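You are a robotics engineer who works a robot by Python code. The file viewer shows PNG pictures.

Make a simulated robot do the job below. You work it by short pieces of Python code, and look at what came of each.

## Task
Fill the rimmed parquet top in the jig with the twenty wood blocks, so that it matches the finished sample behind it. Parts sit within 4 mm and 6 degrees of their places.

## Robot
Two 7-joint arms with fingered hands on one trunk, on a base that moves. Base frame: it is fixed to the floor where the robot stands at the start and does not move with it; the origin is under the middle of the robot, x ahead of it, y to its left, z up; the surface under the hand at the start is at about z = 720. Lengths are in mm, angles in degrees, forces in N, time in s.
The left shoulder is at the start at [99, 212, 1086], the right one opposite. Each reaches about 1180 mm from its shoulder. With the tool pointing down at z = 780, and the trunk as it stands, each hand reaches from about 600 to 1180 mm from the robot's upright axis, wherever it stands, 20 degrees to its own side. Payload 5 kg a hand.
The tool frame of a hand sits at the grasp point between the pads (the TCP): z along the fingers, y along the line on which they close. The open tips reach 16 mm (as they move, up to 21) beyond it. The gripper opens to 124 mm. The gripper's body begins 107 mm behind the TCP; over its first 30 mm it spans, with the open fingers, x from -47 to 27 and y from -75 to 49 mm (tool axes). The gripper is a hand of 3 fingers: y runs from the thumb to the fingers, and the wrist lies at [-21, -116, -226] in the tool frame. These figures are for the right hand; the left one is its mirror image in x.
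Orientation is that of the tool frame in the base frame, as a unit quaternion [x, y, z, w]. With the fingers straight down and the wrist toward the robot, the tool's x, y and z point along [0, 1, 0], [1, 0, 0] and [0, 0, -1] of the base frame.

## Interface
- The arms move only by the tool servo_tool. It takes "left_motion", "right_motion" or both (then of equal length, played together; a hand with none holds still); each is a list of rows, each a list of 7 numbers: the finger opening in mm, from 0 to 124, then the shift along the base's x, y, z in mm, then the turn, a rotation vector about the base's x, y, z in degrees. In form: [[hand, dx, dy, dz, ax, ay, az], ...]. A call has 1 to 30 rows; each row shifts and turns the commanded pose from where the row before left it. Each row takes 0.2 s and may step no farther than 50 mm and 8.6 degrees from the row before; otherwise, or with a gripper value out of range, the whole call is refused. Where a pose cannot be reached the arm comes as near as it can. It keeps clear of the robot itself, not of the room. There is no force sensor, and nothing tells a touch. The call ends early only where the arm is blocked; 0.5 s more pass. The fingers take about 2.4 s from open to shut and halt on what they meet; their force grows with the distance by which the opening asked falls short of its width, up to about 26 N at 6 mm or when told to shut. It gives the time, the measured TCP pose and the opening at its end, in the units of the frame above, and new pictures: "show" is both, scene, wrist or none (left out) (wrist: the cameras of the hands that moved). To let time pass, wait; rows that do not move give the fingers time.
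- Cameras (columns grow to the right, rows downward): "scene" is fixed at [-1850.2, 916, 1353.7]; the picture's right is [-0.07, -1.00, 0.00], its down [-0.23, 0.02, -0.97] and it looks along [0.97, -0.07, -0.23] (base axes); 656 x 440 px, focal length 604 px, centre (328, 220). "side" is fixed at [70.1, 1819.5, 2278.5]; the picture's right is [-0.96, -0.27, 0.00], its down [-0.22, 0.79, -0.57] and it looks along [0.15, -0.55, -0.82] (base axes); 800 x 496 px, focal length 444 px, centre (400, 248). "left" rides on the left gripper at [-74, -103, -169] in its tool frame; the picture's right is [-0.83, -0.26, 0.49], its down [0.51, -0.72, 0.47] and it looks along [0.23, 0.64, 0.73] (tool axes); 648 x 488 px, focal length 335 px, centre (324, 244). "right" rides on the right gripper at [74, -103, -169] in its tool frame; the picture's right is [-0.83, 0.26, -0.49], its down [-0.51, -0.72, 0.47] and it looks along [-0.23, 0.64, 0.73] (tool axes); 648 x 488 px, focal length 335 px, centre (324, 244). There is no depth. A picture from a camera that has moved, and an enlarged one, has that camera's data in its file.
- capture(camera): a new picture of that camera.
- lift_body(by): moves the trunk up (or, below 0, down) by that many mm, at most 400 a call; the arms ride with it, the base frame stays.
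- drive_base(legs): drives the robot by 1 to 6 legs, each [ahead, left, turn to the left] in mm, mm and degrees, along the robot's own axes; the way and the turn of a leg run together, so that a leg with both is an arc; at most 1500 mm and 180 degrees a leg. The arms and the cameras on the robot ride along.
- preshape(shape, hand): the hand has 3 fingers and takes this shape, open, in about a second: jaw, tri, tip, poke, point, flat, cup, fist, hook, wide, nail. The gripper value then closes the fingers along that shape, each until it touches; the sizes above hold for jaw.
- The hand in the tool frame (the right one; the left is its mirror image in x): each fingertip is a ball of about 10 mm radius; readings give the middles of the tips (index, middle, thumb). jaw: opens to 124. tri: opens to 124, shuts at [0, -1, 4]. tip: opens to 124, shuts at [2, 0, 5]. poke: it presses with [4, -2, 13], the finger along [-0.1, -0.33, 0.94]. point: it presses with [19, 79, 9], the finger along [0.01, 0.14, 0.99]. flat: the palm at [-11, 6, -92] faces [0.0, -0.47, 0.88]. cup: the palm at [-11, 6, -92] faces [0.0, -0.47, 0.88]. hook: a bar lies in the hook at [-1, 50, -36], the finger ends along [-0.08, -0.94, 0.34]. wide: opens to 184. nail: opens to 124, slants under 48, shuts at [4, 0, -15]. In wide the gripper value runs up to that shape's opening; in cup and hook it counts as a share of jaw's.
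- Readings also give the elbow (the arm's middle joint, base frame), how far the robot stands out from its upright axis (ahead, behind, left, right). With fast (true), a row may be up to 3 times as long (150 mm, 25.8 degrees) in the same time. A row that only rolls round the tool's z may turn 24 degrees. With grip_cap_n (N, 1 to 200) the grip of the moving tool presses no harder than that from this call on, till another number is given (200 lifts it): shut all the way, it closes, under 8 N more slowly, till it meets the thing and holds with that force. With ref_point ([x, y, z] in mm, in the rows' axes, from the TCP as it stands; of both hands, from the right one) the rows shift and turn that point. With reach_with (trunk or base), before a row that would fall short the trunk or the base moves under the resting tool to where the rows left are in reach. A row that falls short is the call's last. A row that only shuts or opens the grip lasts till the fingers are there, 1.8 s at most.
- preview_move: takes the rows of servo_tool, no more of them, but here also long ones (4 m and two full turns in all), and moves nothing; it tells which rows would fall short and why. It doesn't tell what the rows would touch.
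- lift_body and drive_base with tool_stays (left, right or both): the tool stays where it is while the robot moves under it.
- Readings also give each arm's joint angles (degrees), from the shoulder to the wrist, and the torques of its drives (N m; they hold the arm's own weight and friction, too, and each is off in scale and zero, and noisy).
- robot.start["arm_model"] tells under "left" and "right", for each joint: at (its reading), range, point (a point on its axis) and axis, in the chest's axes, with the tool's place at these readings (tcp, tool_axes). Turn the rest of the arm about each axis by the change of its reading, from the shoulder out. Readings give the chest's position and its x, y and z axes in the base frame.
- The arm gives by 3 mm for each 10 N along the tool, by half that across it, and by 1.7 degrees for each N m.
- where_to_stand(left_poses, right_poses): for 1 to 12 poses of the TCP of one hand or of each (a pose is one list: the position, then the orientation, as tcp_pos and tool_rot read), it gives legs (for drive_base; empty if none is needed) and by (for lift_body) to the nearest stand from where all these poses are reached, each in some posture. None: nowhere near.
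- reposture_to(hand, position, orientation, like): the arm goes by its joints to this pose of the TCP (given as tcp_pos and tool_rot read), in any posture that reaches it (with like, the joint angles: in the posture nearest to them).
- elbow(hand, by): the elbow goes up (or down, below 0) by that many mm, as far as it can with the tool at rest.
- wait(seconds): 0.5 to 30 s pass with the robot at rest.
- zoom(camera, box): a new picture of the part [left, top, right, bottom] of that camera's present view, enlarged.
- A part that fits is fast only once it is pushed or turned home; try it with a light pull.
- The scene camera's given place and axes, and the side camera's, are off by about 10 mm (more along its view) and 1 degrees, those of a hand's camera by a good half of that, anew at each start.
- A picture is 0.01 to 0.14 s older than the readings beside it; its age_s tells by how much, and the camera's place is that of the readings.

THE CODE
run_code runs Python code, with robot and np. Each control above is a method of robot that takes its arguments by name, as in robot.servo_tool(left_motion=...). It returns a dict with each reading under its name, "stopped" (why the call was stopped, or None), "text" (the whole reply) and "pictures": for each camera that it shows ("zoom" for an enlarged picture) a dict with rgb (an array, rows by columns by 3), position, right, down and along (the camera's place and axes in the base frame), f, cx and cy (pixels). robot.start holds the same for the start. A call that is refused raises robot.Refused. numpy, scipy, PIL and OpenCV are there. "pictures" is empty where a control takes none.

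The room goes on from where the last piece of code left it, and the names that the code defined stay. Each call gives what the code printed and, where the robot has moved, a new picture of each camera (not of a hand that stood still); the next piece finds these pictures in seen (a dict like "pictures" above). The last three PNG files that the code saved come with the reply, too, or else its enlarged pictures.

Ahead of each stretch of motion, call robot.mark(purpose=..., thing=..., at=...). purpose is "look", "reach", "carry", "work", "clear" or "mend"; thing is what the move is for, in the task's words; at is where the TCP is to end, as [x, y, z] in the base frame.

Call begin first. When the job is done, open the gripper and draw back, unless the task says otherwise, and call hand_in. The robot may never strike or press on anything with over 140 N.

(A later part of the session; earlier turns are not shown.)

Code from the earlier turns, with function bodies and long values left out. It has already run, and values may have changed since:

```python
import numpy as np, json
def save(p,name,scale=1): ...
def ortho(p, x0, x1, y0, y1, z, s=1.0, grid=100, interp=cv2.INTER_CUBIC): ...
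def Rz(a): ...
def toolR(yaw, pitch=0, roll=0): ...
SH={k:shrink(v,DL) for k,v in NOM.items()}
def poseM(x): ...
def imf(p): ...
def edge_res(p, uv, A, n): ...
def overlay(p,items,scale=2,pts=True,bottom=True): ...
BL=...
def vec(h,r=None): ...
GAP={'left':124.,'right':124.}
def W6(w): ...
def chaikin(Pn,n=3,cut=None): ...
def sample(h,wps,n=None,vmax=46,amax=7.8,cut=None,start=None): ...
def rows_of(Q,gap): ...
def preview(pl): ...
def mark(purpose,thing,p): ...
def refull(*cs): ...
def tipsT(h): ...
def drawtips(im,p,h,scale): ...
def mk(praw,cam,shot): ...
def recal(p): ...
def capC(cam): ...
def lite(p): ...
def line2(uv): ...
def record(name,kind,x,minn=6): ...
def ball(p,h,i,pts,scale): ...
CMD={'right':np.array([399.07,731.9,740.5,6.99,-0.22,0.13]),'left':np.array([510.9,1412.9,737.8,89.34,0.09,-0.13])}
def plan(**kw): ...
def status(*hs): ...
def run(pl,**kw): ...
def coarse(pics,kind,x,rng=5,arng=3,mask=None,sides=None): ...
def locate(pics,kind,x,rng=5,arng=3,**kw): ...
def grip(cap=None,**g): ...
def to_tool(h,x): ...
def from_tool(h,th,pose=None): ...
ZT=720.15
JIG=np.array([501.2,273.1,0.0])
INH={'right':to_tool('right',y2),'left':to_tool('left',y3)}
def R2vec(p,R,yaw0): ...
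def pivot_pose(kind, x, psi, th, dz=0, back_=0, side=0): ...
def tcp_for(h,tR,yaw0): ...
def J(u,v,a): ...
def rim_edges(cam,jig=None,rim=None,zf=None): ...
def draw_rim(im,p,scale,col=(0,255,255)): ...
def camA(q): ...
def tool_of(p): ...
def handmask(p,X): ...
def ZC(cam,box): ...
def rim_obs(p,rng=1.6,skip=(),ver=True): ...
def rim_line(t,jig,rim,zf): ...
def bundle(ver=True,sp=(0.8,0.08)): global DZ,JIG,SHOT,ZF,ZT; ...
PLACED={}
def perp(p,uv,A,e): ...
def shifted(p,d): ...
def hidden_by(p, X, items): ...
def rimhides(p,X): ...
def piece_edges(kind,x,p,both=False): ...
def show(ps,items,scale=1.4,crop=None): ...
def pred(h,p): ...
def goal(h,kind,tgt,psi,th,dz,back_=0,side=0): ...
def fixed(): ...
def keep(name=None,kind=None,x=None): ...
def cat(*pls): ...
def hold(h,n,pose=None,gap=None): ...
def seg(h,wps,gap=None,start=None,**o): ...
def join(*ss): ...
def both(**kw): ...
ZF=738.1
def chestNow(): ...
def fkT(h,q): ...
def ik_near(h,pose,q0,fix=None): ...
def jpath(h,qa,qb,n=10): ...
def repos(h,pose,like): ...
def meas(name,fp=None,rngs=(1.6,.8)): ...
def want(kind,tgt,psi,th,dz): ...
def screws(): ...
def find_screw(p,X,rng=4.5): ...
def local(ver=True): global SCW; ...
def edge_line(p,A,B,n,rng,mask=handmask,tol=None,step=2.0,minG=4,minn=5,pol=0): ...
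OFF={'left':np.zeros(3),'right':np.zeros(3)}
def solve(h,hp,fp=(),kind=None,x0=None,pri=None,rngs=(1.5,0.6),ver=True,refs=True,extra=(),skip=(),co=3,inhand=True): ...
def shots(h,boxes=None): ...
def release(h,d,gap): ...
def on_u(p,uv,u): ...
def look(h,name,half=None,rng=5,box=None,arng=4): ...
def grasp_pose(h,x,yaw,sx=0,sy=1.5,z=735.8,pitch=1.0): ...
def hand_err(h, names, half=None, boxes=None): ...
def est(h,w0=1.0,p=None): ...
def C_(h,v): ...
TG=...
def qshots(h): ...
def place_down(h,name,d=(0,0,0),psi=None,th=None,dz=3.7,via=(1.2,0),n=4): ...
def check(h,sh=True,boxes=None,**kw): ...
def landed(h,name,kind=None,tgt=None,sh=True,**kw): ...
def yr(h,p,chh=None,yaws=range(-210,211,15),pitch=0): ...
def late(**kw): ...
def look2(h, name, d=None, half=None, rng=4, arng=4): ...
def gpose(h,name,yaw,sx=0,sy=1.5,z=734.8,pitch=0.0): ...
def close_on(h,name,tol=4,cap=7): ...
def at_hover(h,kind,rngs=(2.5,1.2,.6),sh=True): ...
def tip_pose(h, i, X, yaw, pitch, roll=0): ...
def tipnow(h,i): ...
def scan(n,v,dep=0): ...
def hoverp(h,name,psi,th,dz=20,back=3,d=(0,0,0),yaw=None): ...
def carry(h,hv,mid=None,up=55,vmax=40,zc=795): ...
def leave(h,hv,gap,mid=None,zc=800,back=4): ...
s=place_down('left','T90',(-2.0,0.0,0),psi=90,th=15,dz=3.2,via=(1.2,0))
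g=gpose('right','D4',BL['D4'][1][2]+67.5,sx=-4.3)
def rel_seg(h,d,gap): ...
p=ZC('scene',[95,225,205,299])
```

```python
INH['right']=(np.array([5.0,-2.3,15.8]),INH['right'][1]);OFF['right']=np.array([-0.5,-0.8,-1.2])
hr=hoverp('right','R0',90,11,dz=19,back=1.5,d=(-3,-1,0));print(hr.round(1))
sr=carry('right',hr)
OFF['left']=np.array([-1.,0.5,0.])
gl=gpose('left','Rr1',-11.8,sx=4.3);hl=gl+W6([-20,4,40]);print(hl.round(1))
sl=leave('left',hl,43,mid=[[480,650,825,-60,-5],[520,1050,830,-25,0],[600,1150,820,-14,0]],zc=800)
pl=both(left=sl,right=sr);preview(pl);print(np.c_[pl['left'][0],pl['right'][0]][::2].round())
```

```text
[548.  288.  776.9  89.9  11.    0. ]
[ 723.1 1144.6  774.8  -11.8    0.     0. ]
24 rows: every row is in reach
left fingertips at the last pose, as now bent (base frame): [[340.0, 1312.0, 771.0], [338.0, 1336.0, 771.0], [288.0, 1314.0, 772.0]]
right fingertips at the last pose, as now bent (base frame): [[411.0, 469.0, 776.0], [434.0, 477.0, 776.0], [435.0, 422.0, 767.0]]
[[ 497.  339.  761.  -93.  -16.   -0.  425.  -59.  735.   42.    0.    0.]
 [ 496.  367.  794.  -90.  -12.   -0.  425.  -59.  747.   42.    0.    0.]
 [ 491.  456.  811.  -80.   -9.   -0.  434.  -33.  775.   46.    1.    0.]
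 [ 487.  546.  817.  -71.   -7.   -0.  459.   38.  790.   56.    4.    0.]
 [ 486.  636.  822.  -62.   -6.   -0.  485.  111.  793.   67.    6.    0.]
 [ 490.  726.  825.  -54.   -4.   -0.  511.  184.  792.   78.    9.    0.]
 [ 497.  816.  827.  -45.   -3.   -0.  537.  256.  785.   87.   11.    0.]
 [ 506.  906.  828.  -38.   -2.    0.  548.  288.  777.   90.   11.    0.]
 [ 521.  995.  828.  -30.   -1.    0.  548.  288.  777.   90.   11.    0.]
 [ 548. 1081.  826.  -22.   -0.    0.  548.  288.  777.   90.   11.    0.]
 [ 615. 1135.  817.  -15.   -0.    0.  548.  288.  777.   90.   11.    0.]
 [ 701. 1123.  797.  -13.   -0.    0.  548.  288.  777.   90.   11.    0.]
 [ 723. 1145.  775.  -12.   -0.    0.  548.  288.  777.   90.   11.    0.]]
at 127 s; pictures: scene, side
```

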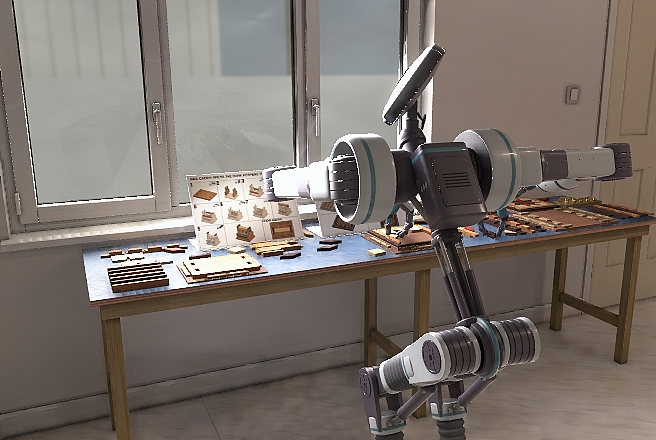

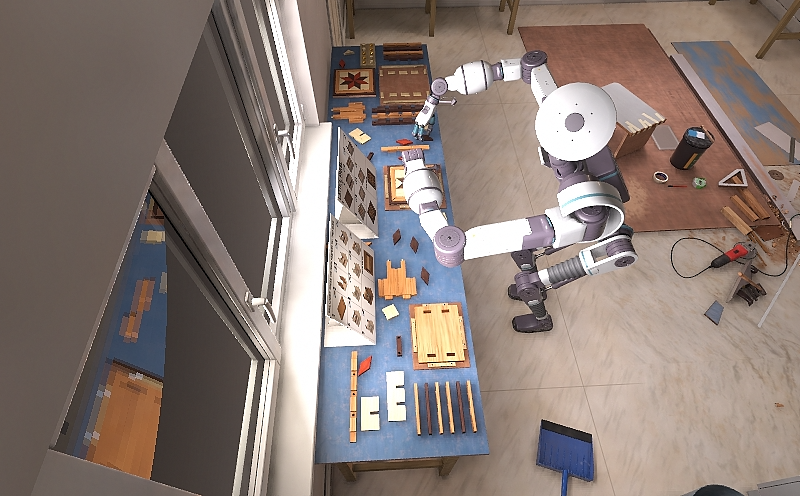

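```python
def leave(h,hv,gap,mid=None,zc=800,back=4,**o):
    c=CMD[h];y=toolR(c[3])[:,1]*np.sign(c[4] or 1)
    w1=c+W6([*(-back*y[:2]),42]);w1[4]*=.75
    d=hv-(W6(mid[-1]) if mid else c);L=np.linalg.norm(d[:2])
    w2=hv-d*min(.2,35/L)*[1,1,0,.5,.5,0];w2[2]=zc
    s=seg(h,[w1]+(mid or [])+[w2,hv],gap=gap,**o)
    for r in s[1][:2]: r[0]=float(GAP[h])
    return s
def carry(h,hv,mid=None,up=55,vmax=40,zc=795,**o):
    c=CMD[h];s1=seg(h,[c+W6([0,0,12])],n=2);d=(W6(mid[0]) if mid else hv)-c;L=np.linalg.norm(d[:2])
    w1=c+d*min(.06,12/L);w1[2]=c[2]+up
    d=hv-(W6(mid[-1]) if mid else c);L=np.linalg.norm(d[:2])
    w2=hv-d*min(.25,55/L)*[1,1,0,.5,0,0];w2[2]=zc
    return join(s1,seg(h,[w1]+(mid or [])+[w2,hv],start=s1[0][-1],vmax=vmax,**o))
sl=leave('left',hl,43,mid=[[480,650,825,-60,-5],[520,1050,830,-25,0],[600,1150,820,-14,0]],zc=800)
pl=both(left=sl,right=sr);preview(pl);print(sl[0][-7:].round())
mark('carry','dark rhombus block',hr)
run(pl)
x=at_hover('right','R')
est('left');x=look('left','Rr1',half=70);save(look.im,'b.png')
```

```text
24 rows: every row is in reach
left fingertips at the last pose, as now bent (base frame): [[340.0, 1311.0, 771.0], [338.0, 1335.0, 771.0], [287.0, 1314.0, 772.0]]
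right fingertips at the last pose, as now bent (base frame): [[411.0, 469.0, 776.0], [434.0, 477.0, 776.0], [435.0, 422.0, 767.0]]
[[ 545. 1075.  827.  -22.   -0.    0.]
 [ 570. 1112.  824.  -18.    0.    0.]
 [ 605. 1139.  818.  -15.    0.    0.]
 [ 648. 1148.  810.  -13.    0.    0.]
 [ 690. 1146.  797.  -12.    0.    0.]
 [ 713. 1145.  784.  -12.    0.    0.]
 [ 723. 1145.  775.  -12.    0.    0.]]
left [ 723.37 1144.78  774.9   -11.63   -0.09   -0.08] err [ 0.29  0.21  0.1   0.17 -0.09 -0.08] gap 41.8 
    q [109.3, 69.5, -76.4, 73.4, 88.7, -49.3, -5.9] elbow [ 172. 1212. 1034.] tips [[-8.9, 30.4, 5.1], [14.9, 31.4, 5.2], [0.3, -31.0, 3.8]]
right [546.95 286.66 775.2   89.79  11.13  -0.2 ] err [-1.04 -1.3  -1.69 -0.07  0.13 -0.23] gap 27.8 
    q [116.9, 59.2, -90.1, 90.9, 132.0, -63.6, -76.4] elbow [ 163.  -46. 1043.] tips [[9.3, 23.2, 4.8], [-15.9, 24.1, 4.6], [0.1, -27.0, 3.4]]
piece [543.49 287.24  22.59 759.6    8.83  -4.56] sd [0.13 0.12 0.15 0.1  0.54 0.19]
   1.ot2 2.ib 2.ot left strip.0:-0.3/-0.4 left strip.2 T90.0:0.1/-0.5 T90.1:0.3/-0.2 T90.2:0.4/-0.2 0.ot back strip.0 T0.2 Q315.1:-0.2/-0.3 Q45.2 T90.0:0.3/0.1 T90.1:0.0/-0.3 T90.2:0.3/-0.2 right strip.2 right.1 right.2 right.1 right.2 side.0 side.1 side.2 side.3:-0.0/-0.2 scene.0:-1.2/0.2 scene.1:0.1/-0.4 scene.2:-0.2/-0.4 scene.3:-0.5/0.2
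   tcp-cmd [ 0.1  -1.31 -1.06 -0.12  0.1   0.02]
   in hand [ 4.42 -0.5  16.26]
R [ 739.05 1136.81   55.9   719.64    0.      0.  ] [(0, 15, 15, 0.02), (1, 20, 20, -0.01), (2, 18, 20, 0.02), (3, 13, 13, -0.03)]
   moved [-0.68 -0.35  0.18]
at 133 s; pictures: scene, right, left, side, a.png, b.png
```

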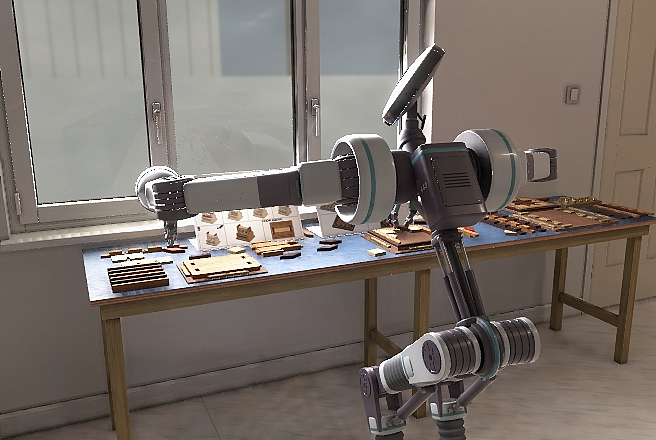

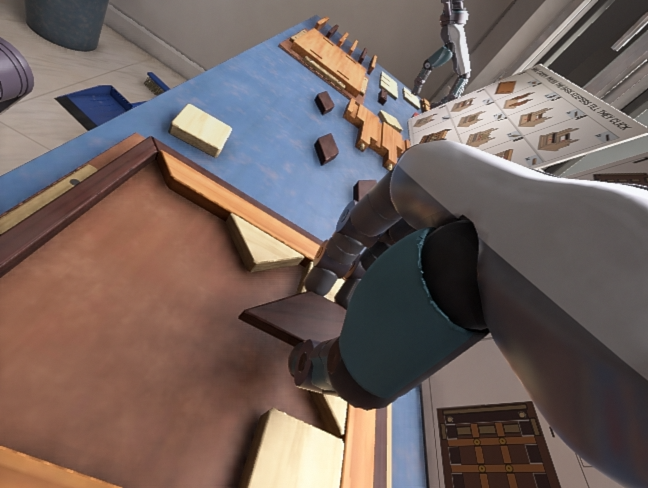

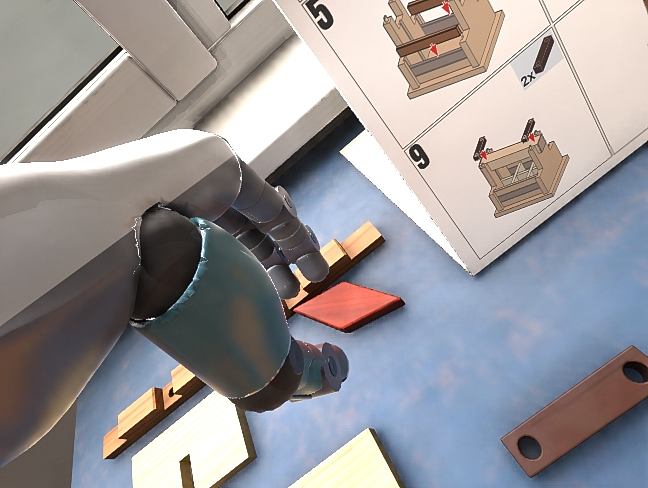

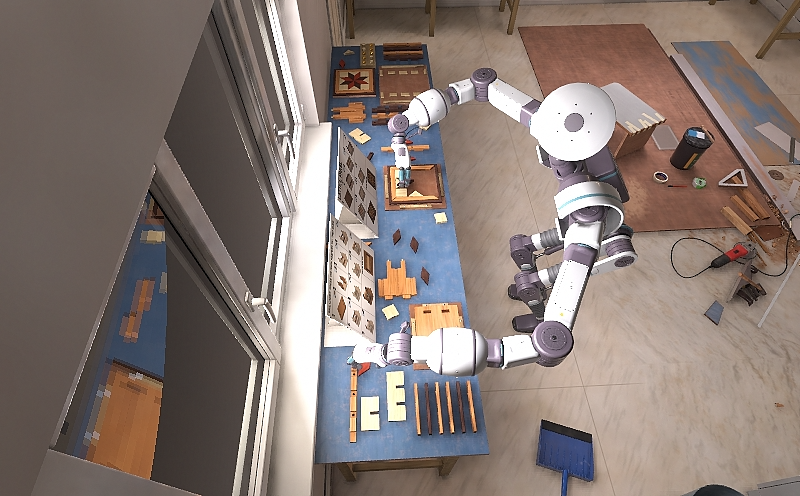

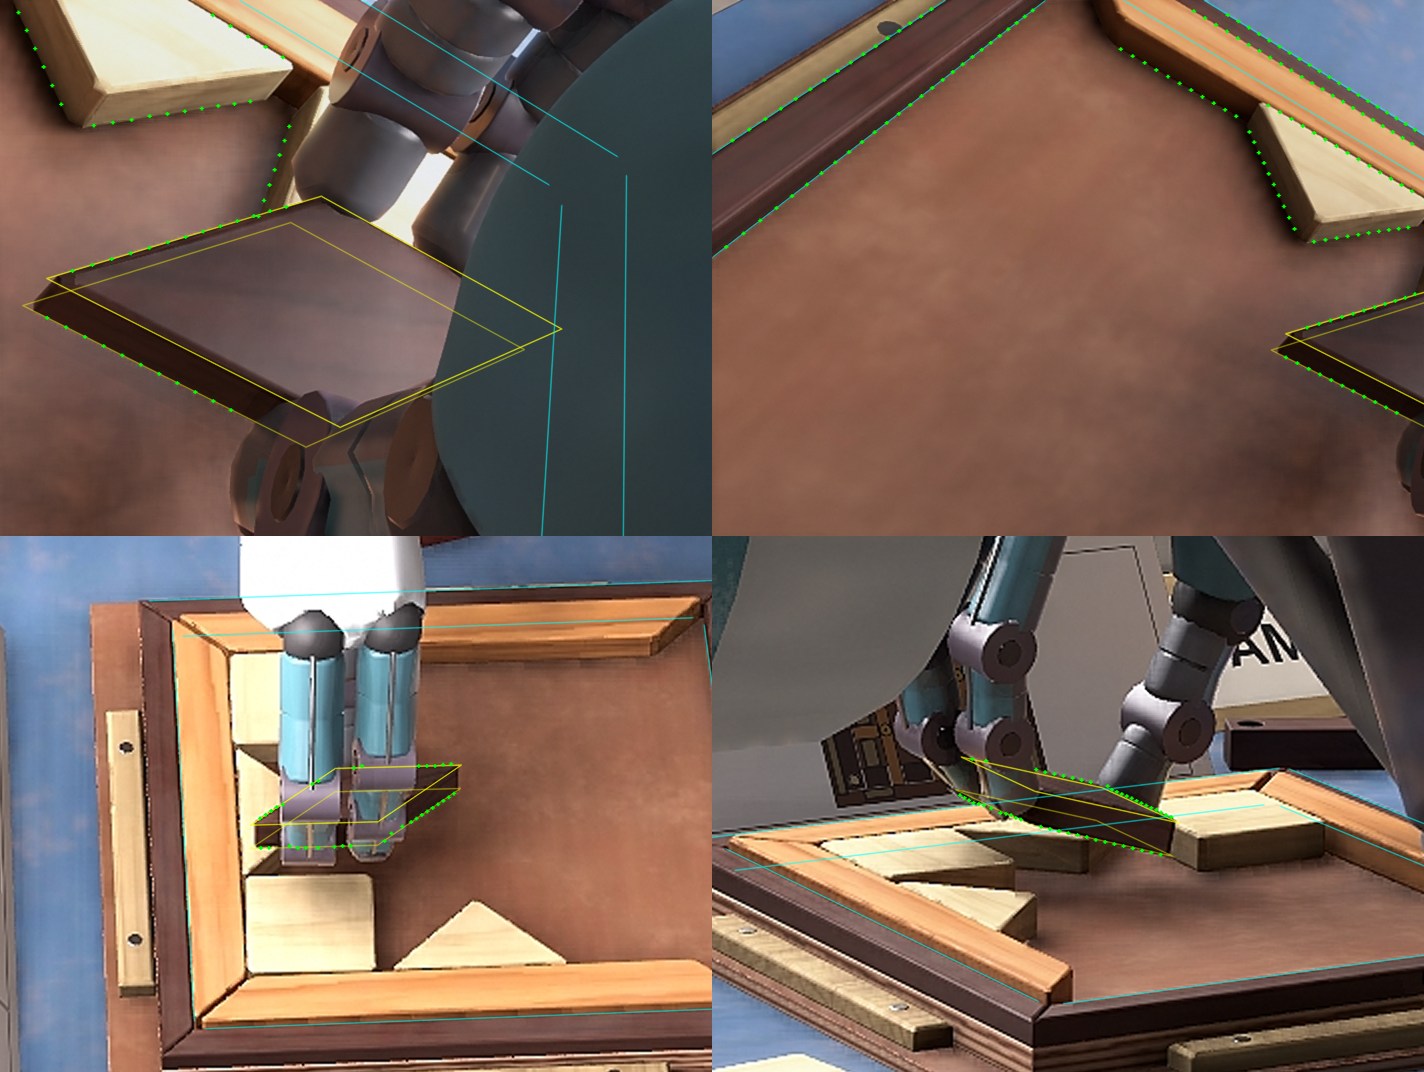

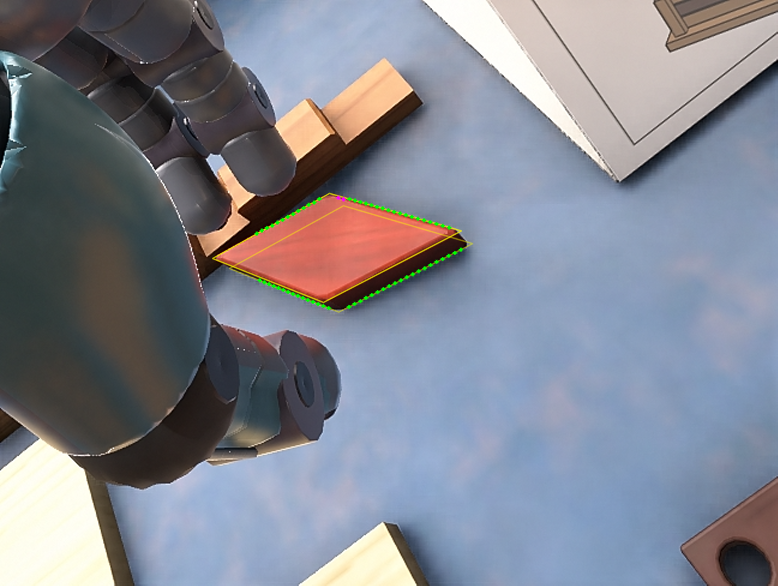

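```python
def cham(kind,c=1.3):
    V=np.array(SH[kind],float);out=[]
    for i in range(len(V)):
        a,b=V[i-1]-V[i],V[(i+1)%len(V)]-V[i]
        out+= [V[i]+a/np.linalg.norm(a)*c,V[i]+b/np.linalg.norm(b)*c]
    return np.array(out)
def dense(V,st=1.0):
    return np.vstack([np.linspace(V[i],V[(i+1)%len(V)],max(2,int(np.linalg.norm(V[i]-V[(i+1)%len(V)])/st))) for i in range(len(V))])
def sdpoly(V,X):
    E=np.roll(V,-1,0)-V;N=np.c_[E[:,1],-E[:,0]]/np.linalg.norm(E,axis=1)[:,None]
    return ((X[:,None,:]-V[None])*N[None]).sum(-1).max(1)
def clear(kind,t,R,skip=(),lim=6):
    # smallest sideways gaps from a (tilted) piece to its neighbours, below their tops
    B=dense(cham(kind));Pn=np.vstack([np.c_[B,np.full(len(B),z)] for z in np.arange(0,11.1,1)])@R.T+t;out={}
    for n,(k,x) in PLACED.items():
        if n in skip: continue
        t2,R2=poseM(x);V=(np.c_[cham(k),np.zeros(len(cham(k)))]@R2.T+t2)[:,:2];m=Pn[:,2]<ZF+12
        if m.any():
            d=(sdpoly(V,Pn[m,:2])+np.clip(Pn[m,2]-ZF-11,0,1)).min()
            if d<lim: out[n]=round(float(d),1)
    m=Pn[:,2]<ZF+9
    if m.any():
        q=(Pn[m,:2]-JIG[:2])@Rz(np.radians(JIG[2]))[:2,:2]
        for n,d in (('rimB',107.34-q[:,0].max()),('rimF',107.34+q[:,0].min()),('rimL',107.34-q[:,1].max()),('rimR',107.34+q[:,1].min())):
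            if d<lim: out[n]=round(float(d),1)
    return out
def gaps(name,d,psi=0,th=0,dz=0):
    k,t=TG[name];return clear(k,*pivot_pose(k,t+np.array(d,float),psi,th,dz),skip=[name])
def flat_of(kind,x,psi):
    # where a tilted piece would lie after dropping about its lowest edge
    t,R=poseM(x);d=np.array([np.cos(np.radians(psi)),np.sin(np.radians(psi)),0]);V=np.c_[SH[kind],np.zeros(len(SH[kind]))];i=np.argmin((V@R.T)@d);c=R@V[i]+t
    return np.r_[(c-Rz(np.radians(x[2]))@V[i])[:2],x[2],ZF,0,0]
for d in [(0.3,-1.2,0),(-0.5,-1.3,0),(-1.5,-1.3,0)]: print(d,gaps('R0',d,90,11,4.7),gaps('R0',d))
print(PLACED)
```

```text
(0.3, -1.2, 0) {'back strip': 3.0, 'Q45': 1.4, 'T0': -0.9} {'back strip': 2.8, 'Q45': 0.4, 'T0': -0.1}
(-0.5, -1.3, 0) {'back strip': 3.8, 'Q45': 1.5, 'T0': -0.4} {'back strip': 3.6, 'Q45': 0.5, 'T0': 0.4}
(-1.5, -1.3, 0) {'back strip': 4.8, 'Q45': 1.5, 'T0': 0.3} {'back strip': 4.6, 'Q45': 0.5, 'T0': 1.1}
{'left strip': ('S', array([502.7 , 369.4 ,  90.12, 737.43,   0.  ,   0.  ])), 'back strip': ('S', array([600.06, 273.07,   0.02, 737.43,   0.  ,   0.  ])), 'Q45': ('Q', array([563.9 , 332.28,  -0.88, 737.43,   0.  ,   0.  ])), 'T0': ('T', array([571.2 , 273.48,  -0.22, 737.43,   0.  ,   0.  ])), 'right strip': ('S', array([501.9 , 176.  , 270.2 , 737.43,   0.  ,   0.  ])), 'Q315': ('Q', array([564.56, 212.8 ,  -0.49, 737.43,   0.  ,   0.  ])), 'T90': ('T', array([499.95, 340.91,  90.84, 737.43,   0.  ,   0.  ]))}
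at 133 s; pictures: none, as the robot has not moved
```

```python
def check(h,sh=True,**kw):
    kind,tgt,psi,th,dz=place_down.last;hp=shots(h) if kind=='S' else qshots(h);fp=fixed()
    x=solve(h,hp,fp,kind,pred(h,hp[0]),pri=[2,2,2,.7,1,1],co=1.5,**kw);e=x[:4]-want(kind,tgt,psi,th,dz);e[2]=(e[2]+45)%90-45;print('   off',e.round(2))
    OFF[h]=solve.tool[0]-CMD[h][:3];f=flat_of(kind,x,psi)
    print('   gaps now',clear(kind,*poseM(x)),' flat',f[:3].round(1),clear(kind,*poseM(f)))
    if sh: save(np.vstack([show([hp[2],hp[0]],[(kind,x,(255,255,0))],1.1),show(fp,[(kind,x,(255,255,0))],1.1)]),'a.png')
    return x,e
s=place_down('right','R0',(-0.4,-1.2,0),psi=90,th=11,dz=4.9,via=(0.3,1.8),n=5)
gl=gpose('left','Rr1',-11.6,sx=4.3);print(OFF['left'],gl.round(1))
y_=toolR(-11.6)[:,1];wp=lambda a,z:gl+W6([*(a*y_[:2]),z+1.5])
s1=seg('left',[wp(-26,15.5)],gap=60,n=3)
s2=seg('left',[wp(-17,11),wp(-10,6),wp(1.5,4)],gap=60,start=s1[0][-1],n=6)
mark('carry','dark rhombus block',s[0][-1]);run(both(right=s,left=join(s1,s2)))
x,e=check('right')
x=look('left','Rr1',half=70);save(look.im,'b.png')
```

```text
[-0.72  0.72 -0.04] [ 742.1 1140.   734.8  -11.6    0.     0. ]
right [549.73 286.13 762.2   89.58  12.14   0.94] err [ 0.08 -1.45 -0.43 -0.18  0.05  0.08] gap 27.8 
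    q [115.5, 58.4, -90.5, 89.0, 133.5, -63.7, -78.2] elbow [ 172.  -41. 1035.] tips [[9.3, 23.2, 4.8], [-15.9, 24.1, 4.6], [0.1, -27.0, 3.4]]
left [ 742.22 1141.2   741.9   -11.56   -0.09   -0.08] err [-1.36  1.49  1.56  0.04 -0.09 -0.08] gap 59.8 
    q [106.5, 66.0, -75.9, 68.6, 89.0, -46.8, -7.8] elbow [ 195. 1197. 1022.] tips [[-9.3, 40.0, 5.7], [14.5, 39.4, 5.2], [0.9, -41.4, 3.9]]
piece [545.07 287.28  22.88 745.74   9.13  -3.58] sd [0.15 0.16 0.19 0.13 0.76 0.25]
   1.ot2 2.ib 2.ot left strip.0:-0.4/-0.4 left strip.2 T90.0:-0.0/-0.5 T90.1:0.3/-0.2 T90.2:0.4/-0.0 0.ot back strip.0 Q315.1:-0.3/-0.2 T90.1:-0.1/-0.3 T90.2:0.4/-0.1 right strip.2 right.1 right.2 right.1 right.2 side.0:-0.6/-1.1 side.1:-0.0/-0.2 side.2:-0.4/0.6 side.3:0.4/-1.2 scene.1:0.4/-0.3 scene.2:-0.3/-0.5 scene.3:-0.6/-0.1
   tcp-cmd [-0.07 -1.5  -0.56 -0.28 -0.01  0.23]
   off [-0.02  0.35  0.31  0.32]
   gaps now {'back strip': 3.8, 'Q45': 1.0, 'T0': -0.2}  flat [545.  289.6  22.9] {'back strip': 3.7, 'Q45': 0.2, 'T0': 0.4}
R [ 739.02 1135.55   55.61  719.64    0.      0.  ] [(0, 6, 6, -0.02), (1, 20, 20, 0.0), (2, 20, 20, -0.01), (3, 3, 6, -0.23)]
   moved [-0.03 -1.26 -0.3 ]
at 135 s; pictures: scene, right, left, side, a.png, b.png
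```

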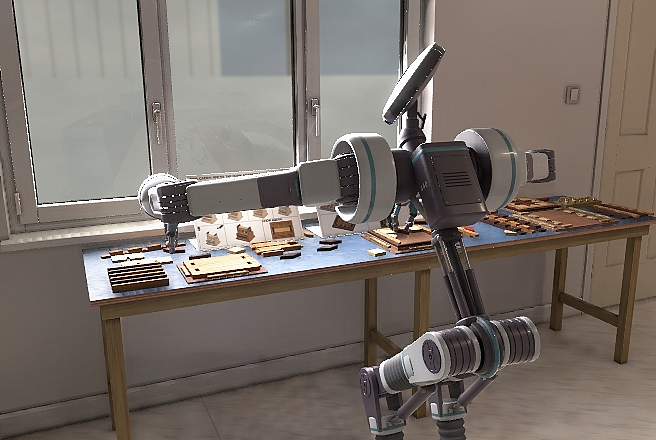

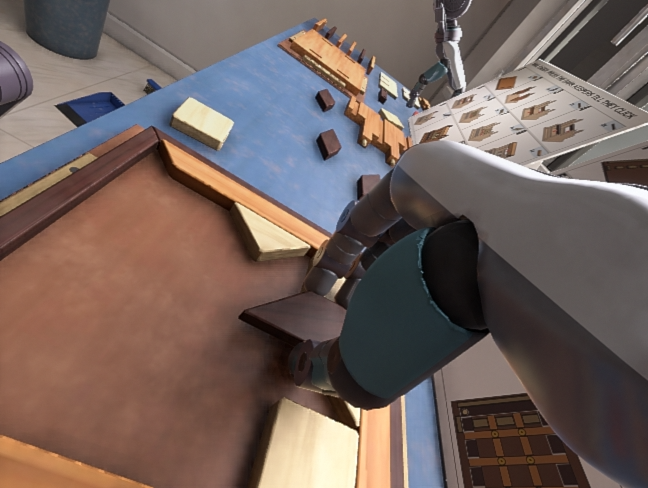

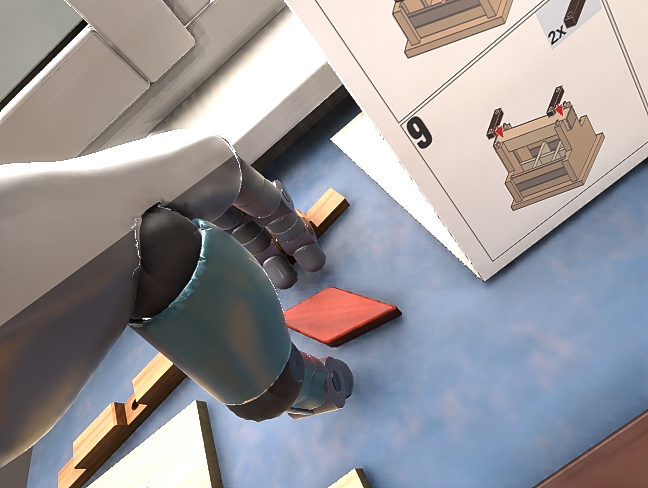

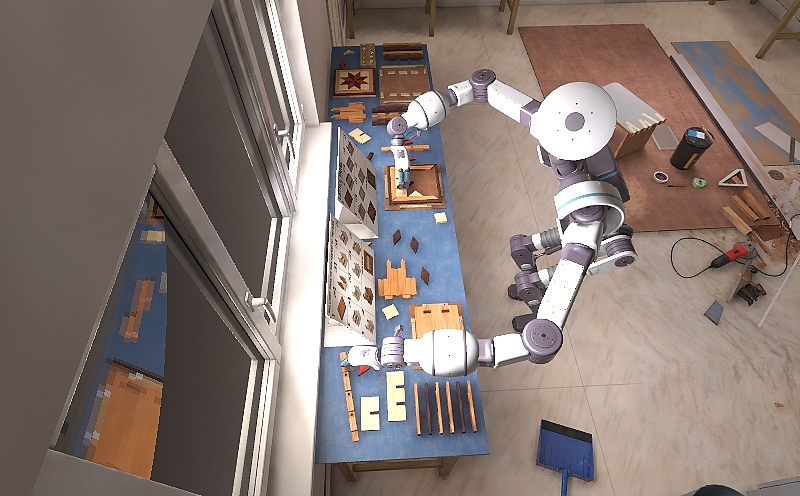

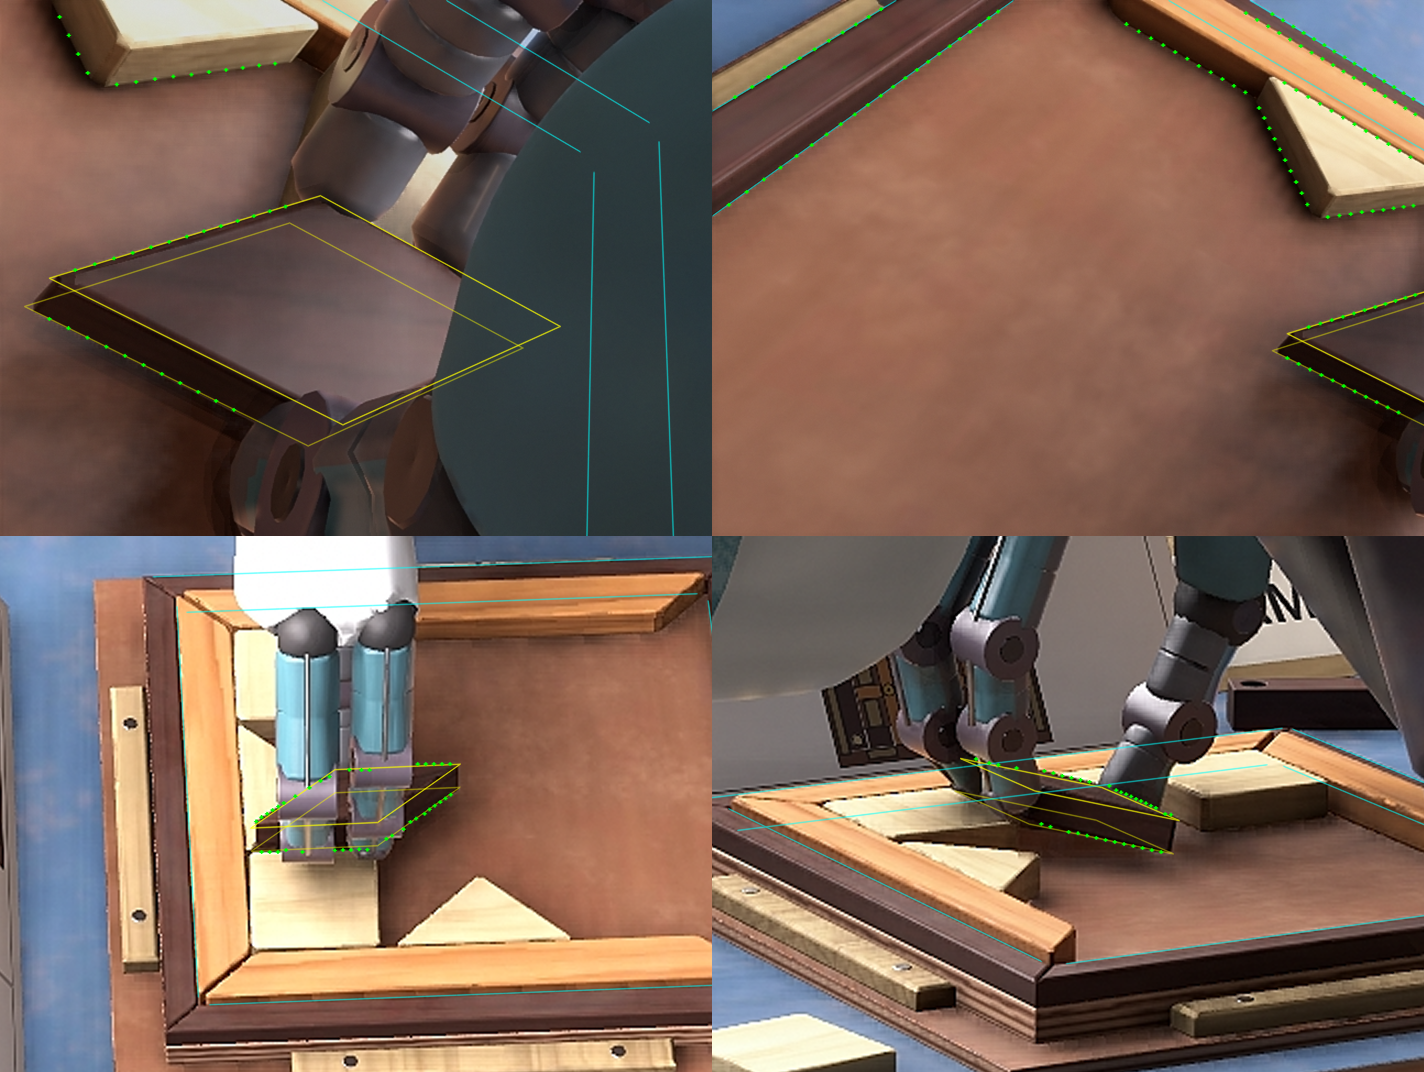

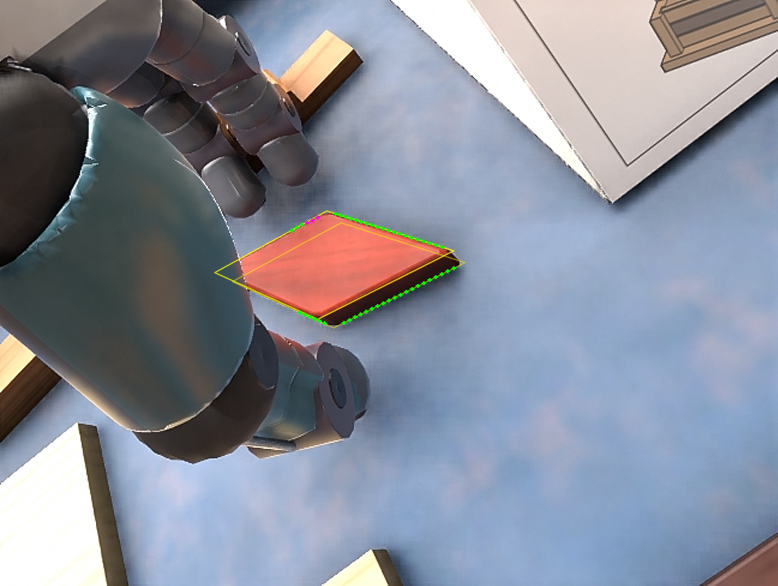

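```python
gl=gpose('left','Rr1',-11.8,sx=4.3)
sl=join(hold('left',1,None,43),seg('left',[gl],gap=43,n=2))
mark('carry','dark rhombus block',CMD['right'])
run(both(right=hold('right',3,None,40),left=sl))
y=landed('right','R0')
x=look('left','Rr1',half=60);save(look.im,'b.png')
```

```text
right [549.7  286.04 762.3   89.58  12.14   0.94] err [ 0.05 -1.55 -0.33 -0.18  0.05  0.08] gap 38.1 
    q [115.5, 58.4, -90.5, 89.0, 133.5, -63.7, -78.2] elbow [ 172.  -41. 1035.] tips [[8.5, 29.9, 5.3], [-15.7, 29.9, 4.9], [-0.3, -31.2, 4.4]]
left [ 742.   1140.85  735.4   -11.56   -0.09   -0.08] err [-0.1   2.12  0.56  0.24 -0.09 -0.08] gap 44.7 
    q [106.0, 65.9, -75.9, 68.7, 88.8, -46.3, -7.7] elbow [ 194. 1194. 1017.] tips [[-8.6, 31.7, 4.9], [14.3, 31.3, 5.4], [0.2, -33.2, 2.8]]
piece [544.51 289.16  23.01 737.94  -0.35  -0.5 ] sd [0.14 0.15 0.19 0.12 0.5  0.22]
   1.ot2 2.ib 2.ot left strip.0:-0.3/-0.4 left strip.2 T90.0:0.1/-0.5 T90.1:0.4/-0.2 T90.2:0.3/-0.1 0.ot back strip.0 Q315.1 Q45.2 T90.1:-0.1/-0.3 T90.2:0.3/-0.3 right strip.2 right.1 right.2 right.0 right.0 right.1 right.2 right.2 side.1 side.2:-0.2/0.5 side.3:-0.4/-1.4 scene.1:-0.4/-0.2 scene.2:-0.3/0.2 scene.3:-0.7/0.2
   tcp-cmd [-0.07 -1.8  -0.45 -0.33  0.01  0.28]
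piece [544.56 289.29  23.32 737.69  -0.01  -0.06] sd [0.13 0.12 0.15 0.1  0.1  0.1 ]
   1.ot2 2.ib 2.ot left strip.0:-0.3/-0.4 left strip.2 T90.0:0.1/-0.5 T90.1:0.4/-0.2 T90.2:0.3/-0.2 0.ot back strip.0 Q315.1 Q45.2 T90.1:-0.1/-0.3 T90.2:0.3/-0.3 right strip.2 right.1 right.2 right.0 right.1 right.2 right.2 side.1:0.2/-0.2 side.2 side.3:-0.7/-1.5 scene.1:-0.3/-0.2 scene.2:-0.3/-0.1 scene.3:-1.2/0.1
   tcp-cmd [-0.02 -1.83 -0.48 -0.35 -0.    0.31]
off target [-0.92 -1.46  0.74]
R [ 739.26 1135.93   55.66  719.64    0.      0.  ] [(0, 1, 1, 0.02), (1, 18, 18, 0.0), (2, 18, 18, -0.0), (3, 4, 4, -0.05)]
   moved [0.24 0.38 0.05]
at 137 s; pictures: scene, right, left, side, a.png, b.png
```

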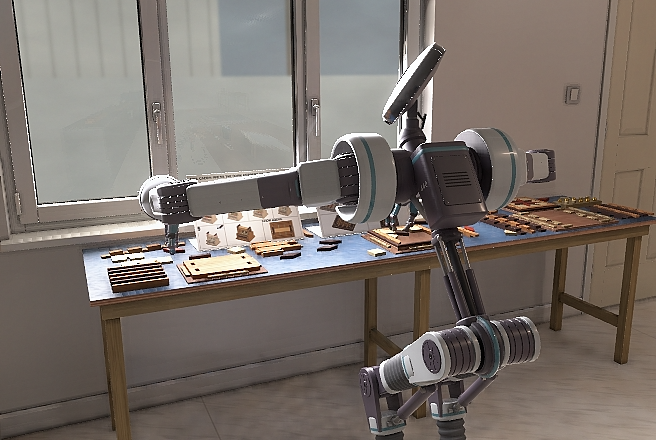

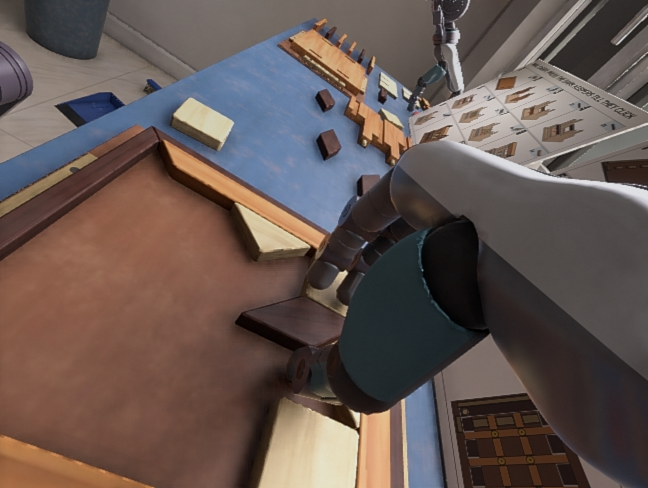

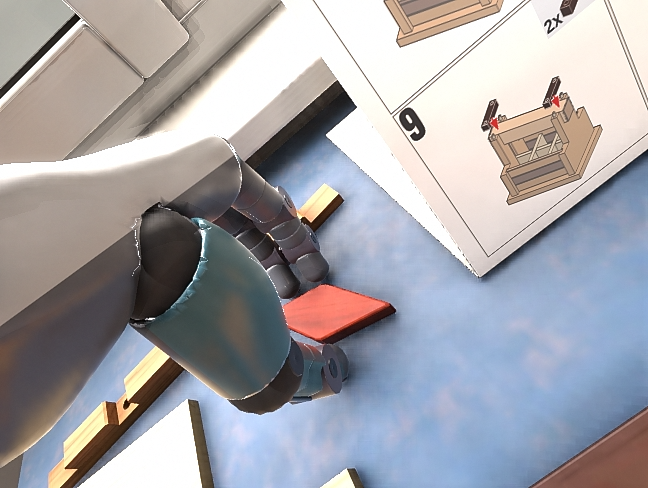

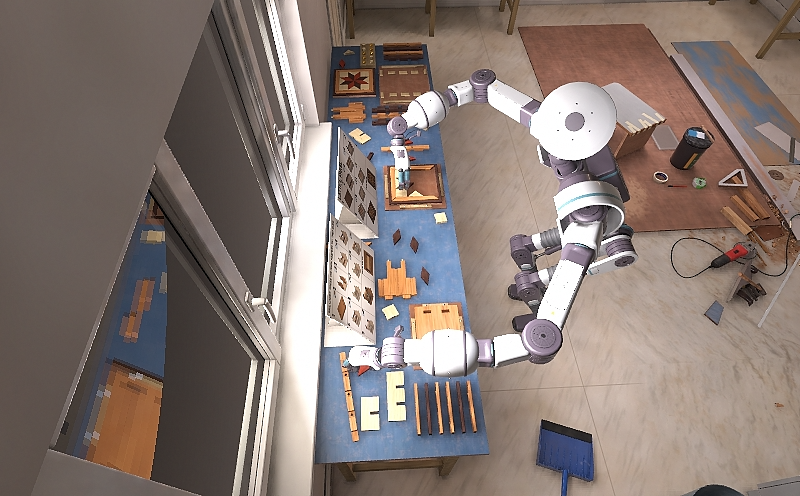

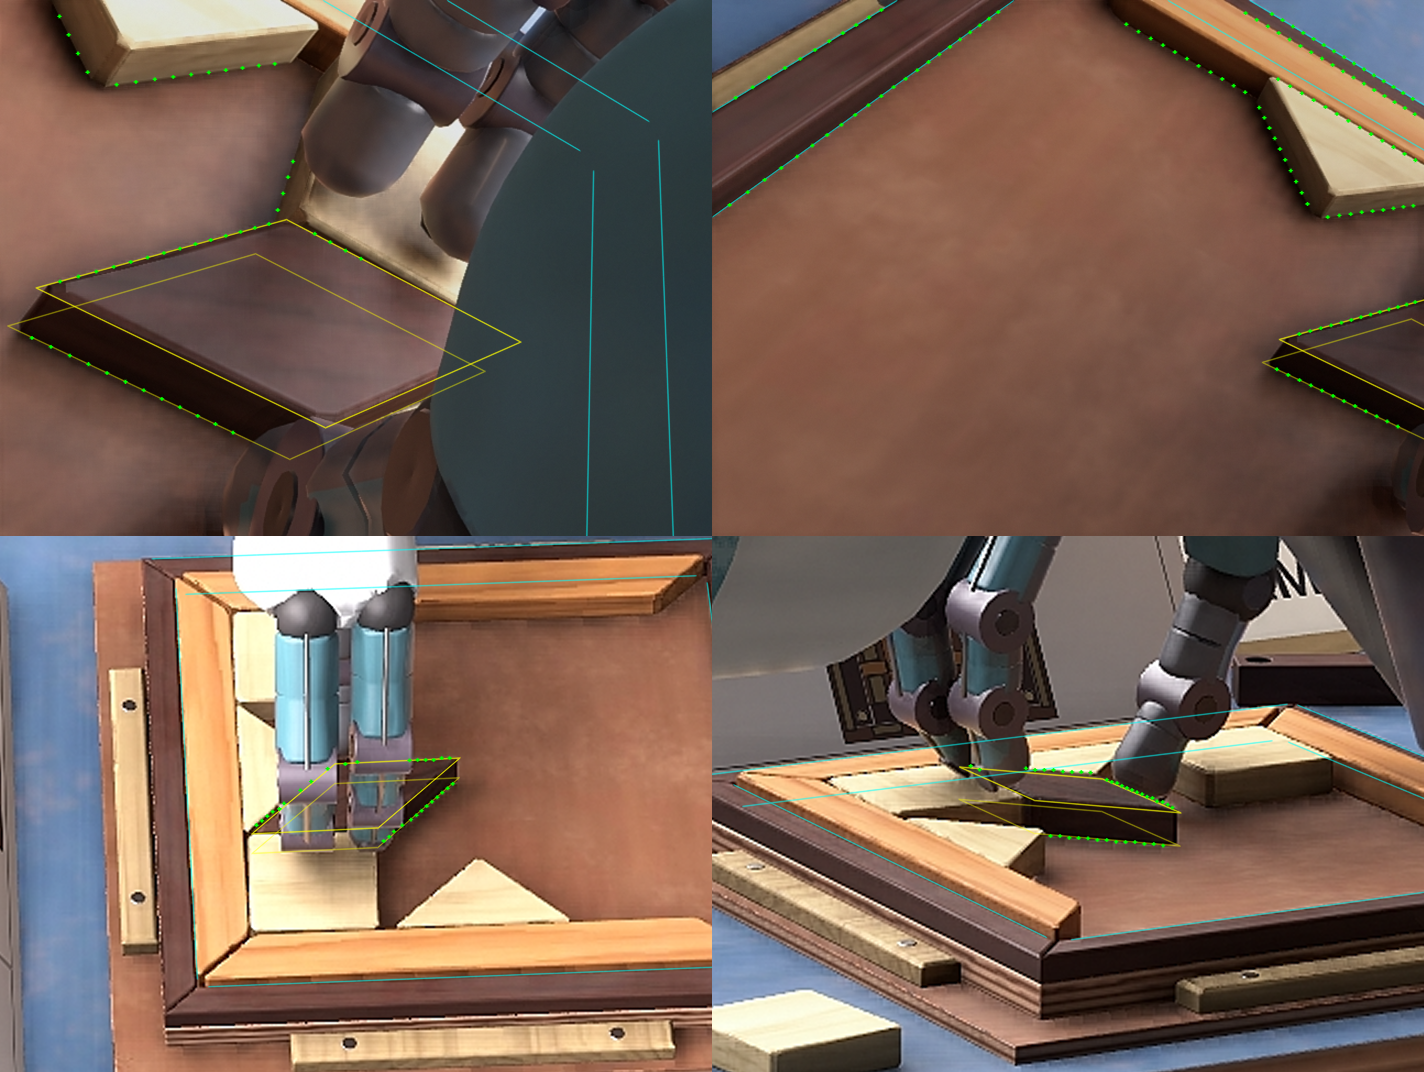

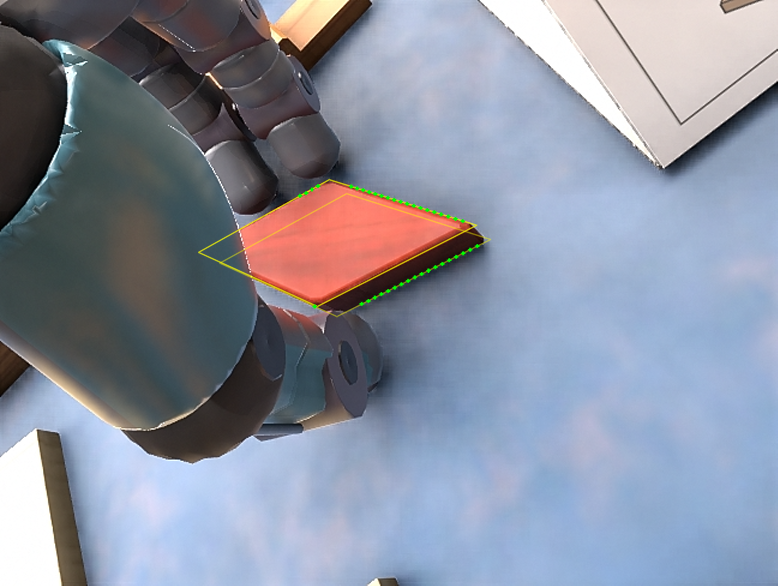

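```python
OFF['right']=solve.tool[0]-CMD['right'][:3]
t0=tipnow('right',2);print(t0.round(1))
z=ZF+14.6
a=tip_pose('right',2,[544.5,t0[1]+4,z],90,12.5);b=tip_pose('right',2,[545.5,267.0,z],90,12.5);c=tip_pose('right',2,[549.8,267.0,z],90,12.5)
mark('work','dark rhombus block',c)
s1=seg('right',[a,b],n=4);s2=seg('right',[c],start=b,n=2)
run({'right':join(s1,hold('right',1,b),s2)})
y=landed('right','R0')
def remeas(names,fp=None,h=None,hp=None):
    fp=fp or fixed()
    for n in names:
        k,x0=PLACED.pop(n)
        try:
            x=solve(h or 'left',hp or [],fp,k,np.r_[x0[:3],ZF,0,0],pri=[3,3,3,.05,.05,.05],rngs=(2.2,1.2,.7),ver=False,co=0,inhand=False)
            no=sum(o[0]=='pc' for o in solve.O);x=np.r_[x[:3],ZF,0,0]
        except Exception as e: x=x0;no=-1
        PLACED[n]=(k,x);print(f'{n}: off',(x[:3]-TG[n][1][:3]).round(1),'moved',(x-x0)[:3].round(1),'edges',no)
remeas(['Q45','T0','T90','left strip'])
```

```text
[549.7 256.2 751.3]
right [548.98 296.   763.    90.02  12.6    0.12] err [-0.54 -2.33 -0.56  0.02  0.1   0.12] gap 40.4 
    q [114.8, 58.1, -89.8, 89.8, 133.3, -62.8, -78.3] elbow [ 171.  -40. 1034.] tips [[8.5, 29.9, 5.3], [-15.7, 29.9, 4.9], [1.2, -32.1, 3.6]]
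piece [545.45 292.82  22.53 737.7   -0.67  -0.27] sd [0.15 0.18 0.17 0.14 0.62 0.25]
   1.ot2:0.2/0.2 2.ib 2.ot left strip.0:-0.6/-0.6 left strip.2:0.4/0.5 T90.0:0.1/-0.4 T90.1:0.1/-0.3 T90.2:0.5/0.0 0.ot back strip.0 T0.2 Q315.1:-0.4/-0.4 Q45.2:0.4/0.7 T90.0:0.3/0.1 T90.1:-0.2/-0.5 T90.2:0.5/-0.1 right.1 right.2 right.1 right.2 right.2 side.1:-0.3/-0.0 side.3 scene.1 scene.2 scene.3:-1.2/-0.4
   tcp-cmd [-0.81 -2.12 -1.24  0.14  0.16  0.26]
piece [545.47 292.71  22.51 737.52  -0.03  -0.03] sd [0.14 0.14 0.15 0.09 0.1  0.1 ]
   1.ot2:0.2/0.2 2.ib 2.ot left strip.0:-0.6/-0.6 left strip.2:0.4/0.4 T90.0:0.1/-0.4 T90.1:0.1/-0.3 T90.2:0.5/-0.0 0.ot back strip.0 T0.2:0.2/0.1 Q315.1:-0.3/-0.3 Q45.2:0.5/0.7 T90.0:0.3/0.2 T90.1:-0.2/-0.5 T90.2:0.4/-0.2 right.1 right.2 right.1 right.2 right.2 side.1:-0.3/0.0 side.2:0.6/-0.8 side.3:0.3/0.1 scene.1 scene.2 scene.3:-1.4/-0.7
   tcp-cmd [-0.78 -2.2  -1.23  0.12  0.17  0.27]
off target [-0.02  1.96 -0.07]
Q45: off [ 1.9  1.7 -0.5] moved [1.1 2.9 0.4] edges 4
T0: off [ 3.5 -0.7 -1.4] moved [ 2.8 -1.1 -1.1] edges 2
T90: off [-2.6  0.5 -0. ] moved [ 0.2  0.3 -0.8] edges 4
left strip: off [ 0.2  0.9 -0.1] moved [ 0.2  0.8 -0.1] edges 5
at 138 s; pictures: scene, right, side, a.png
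```

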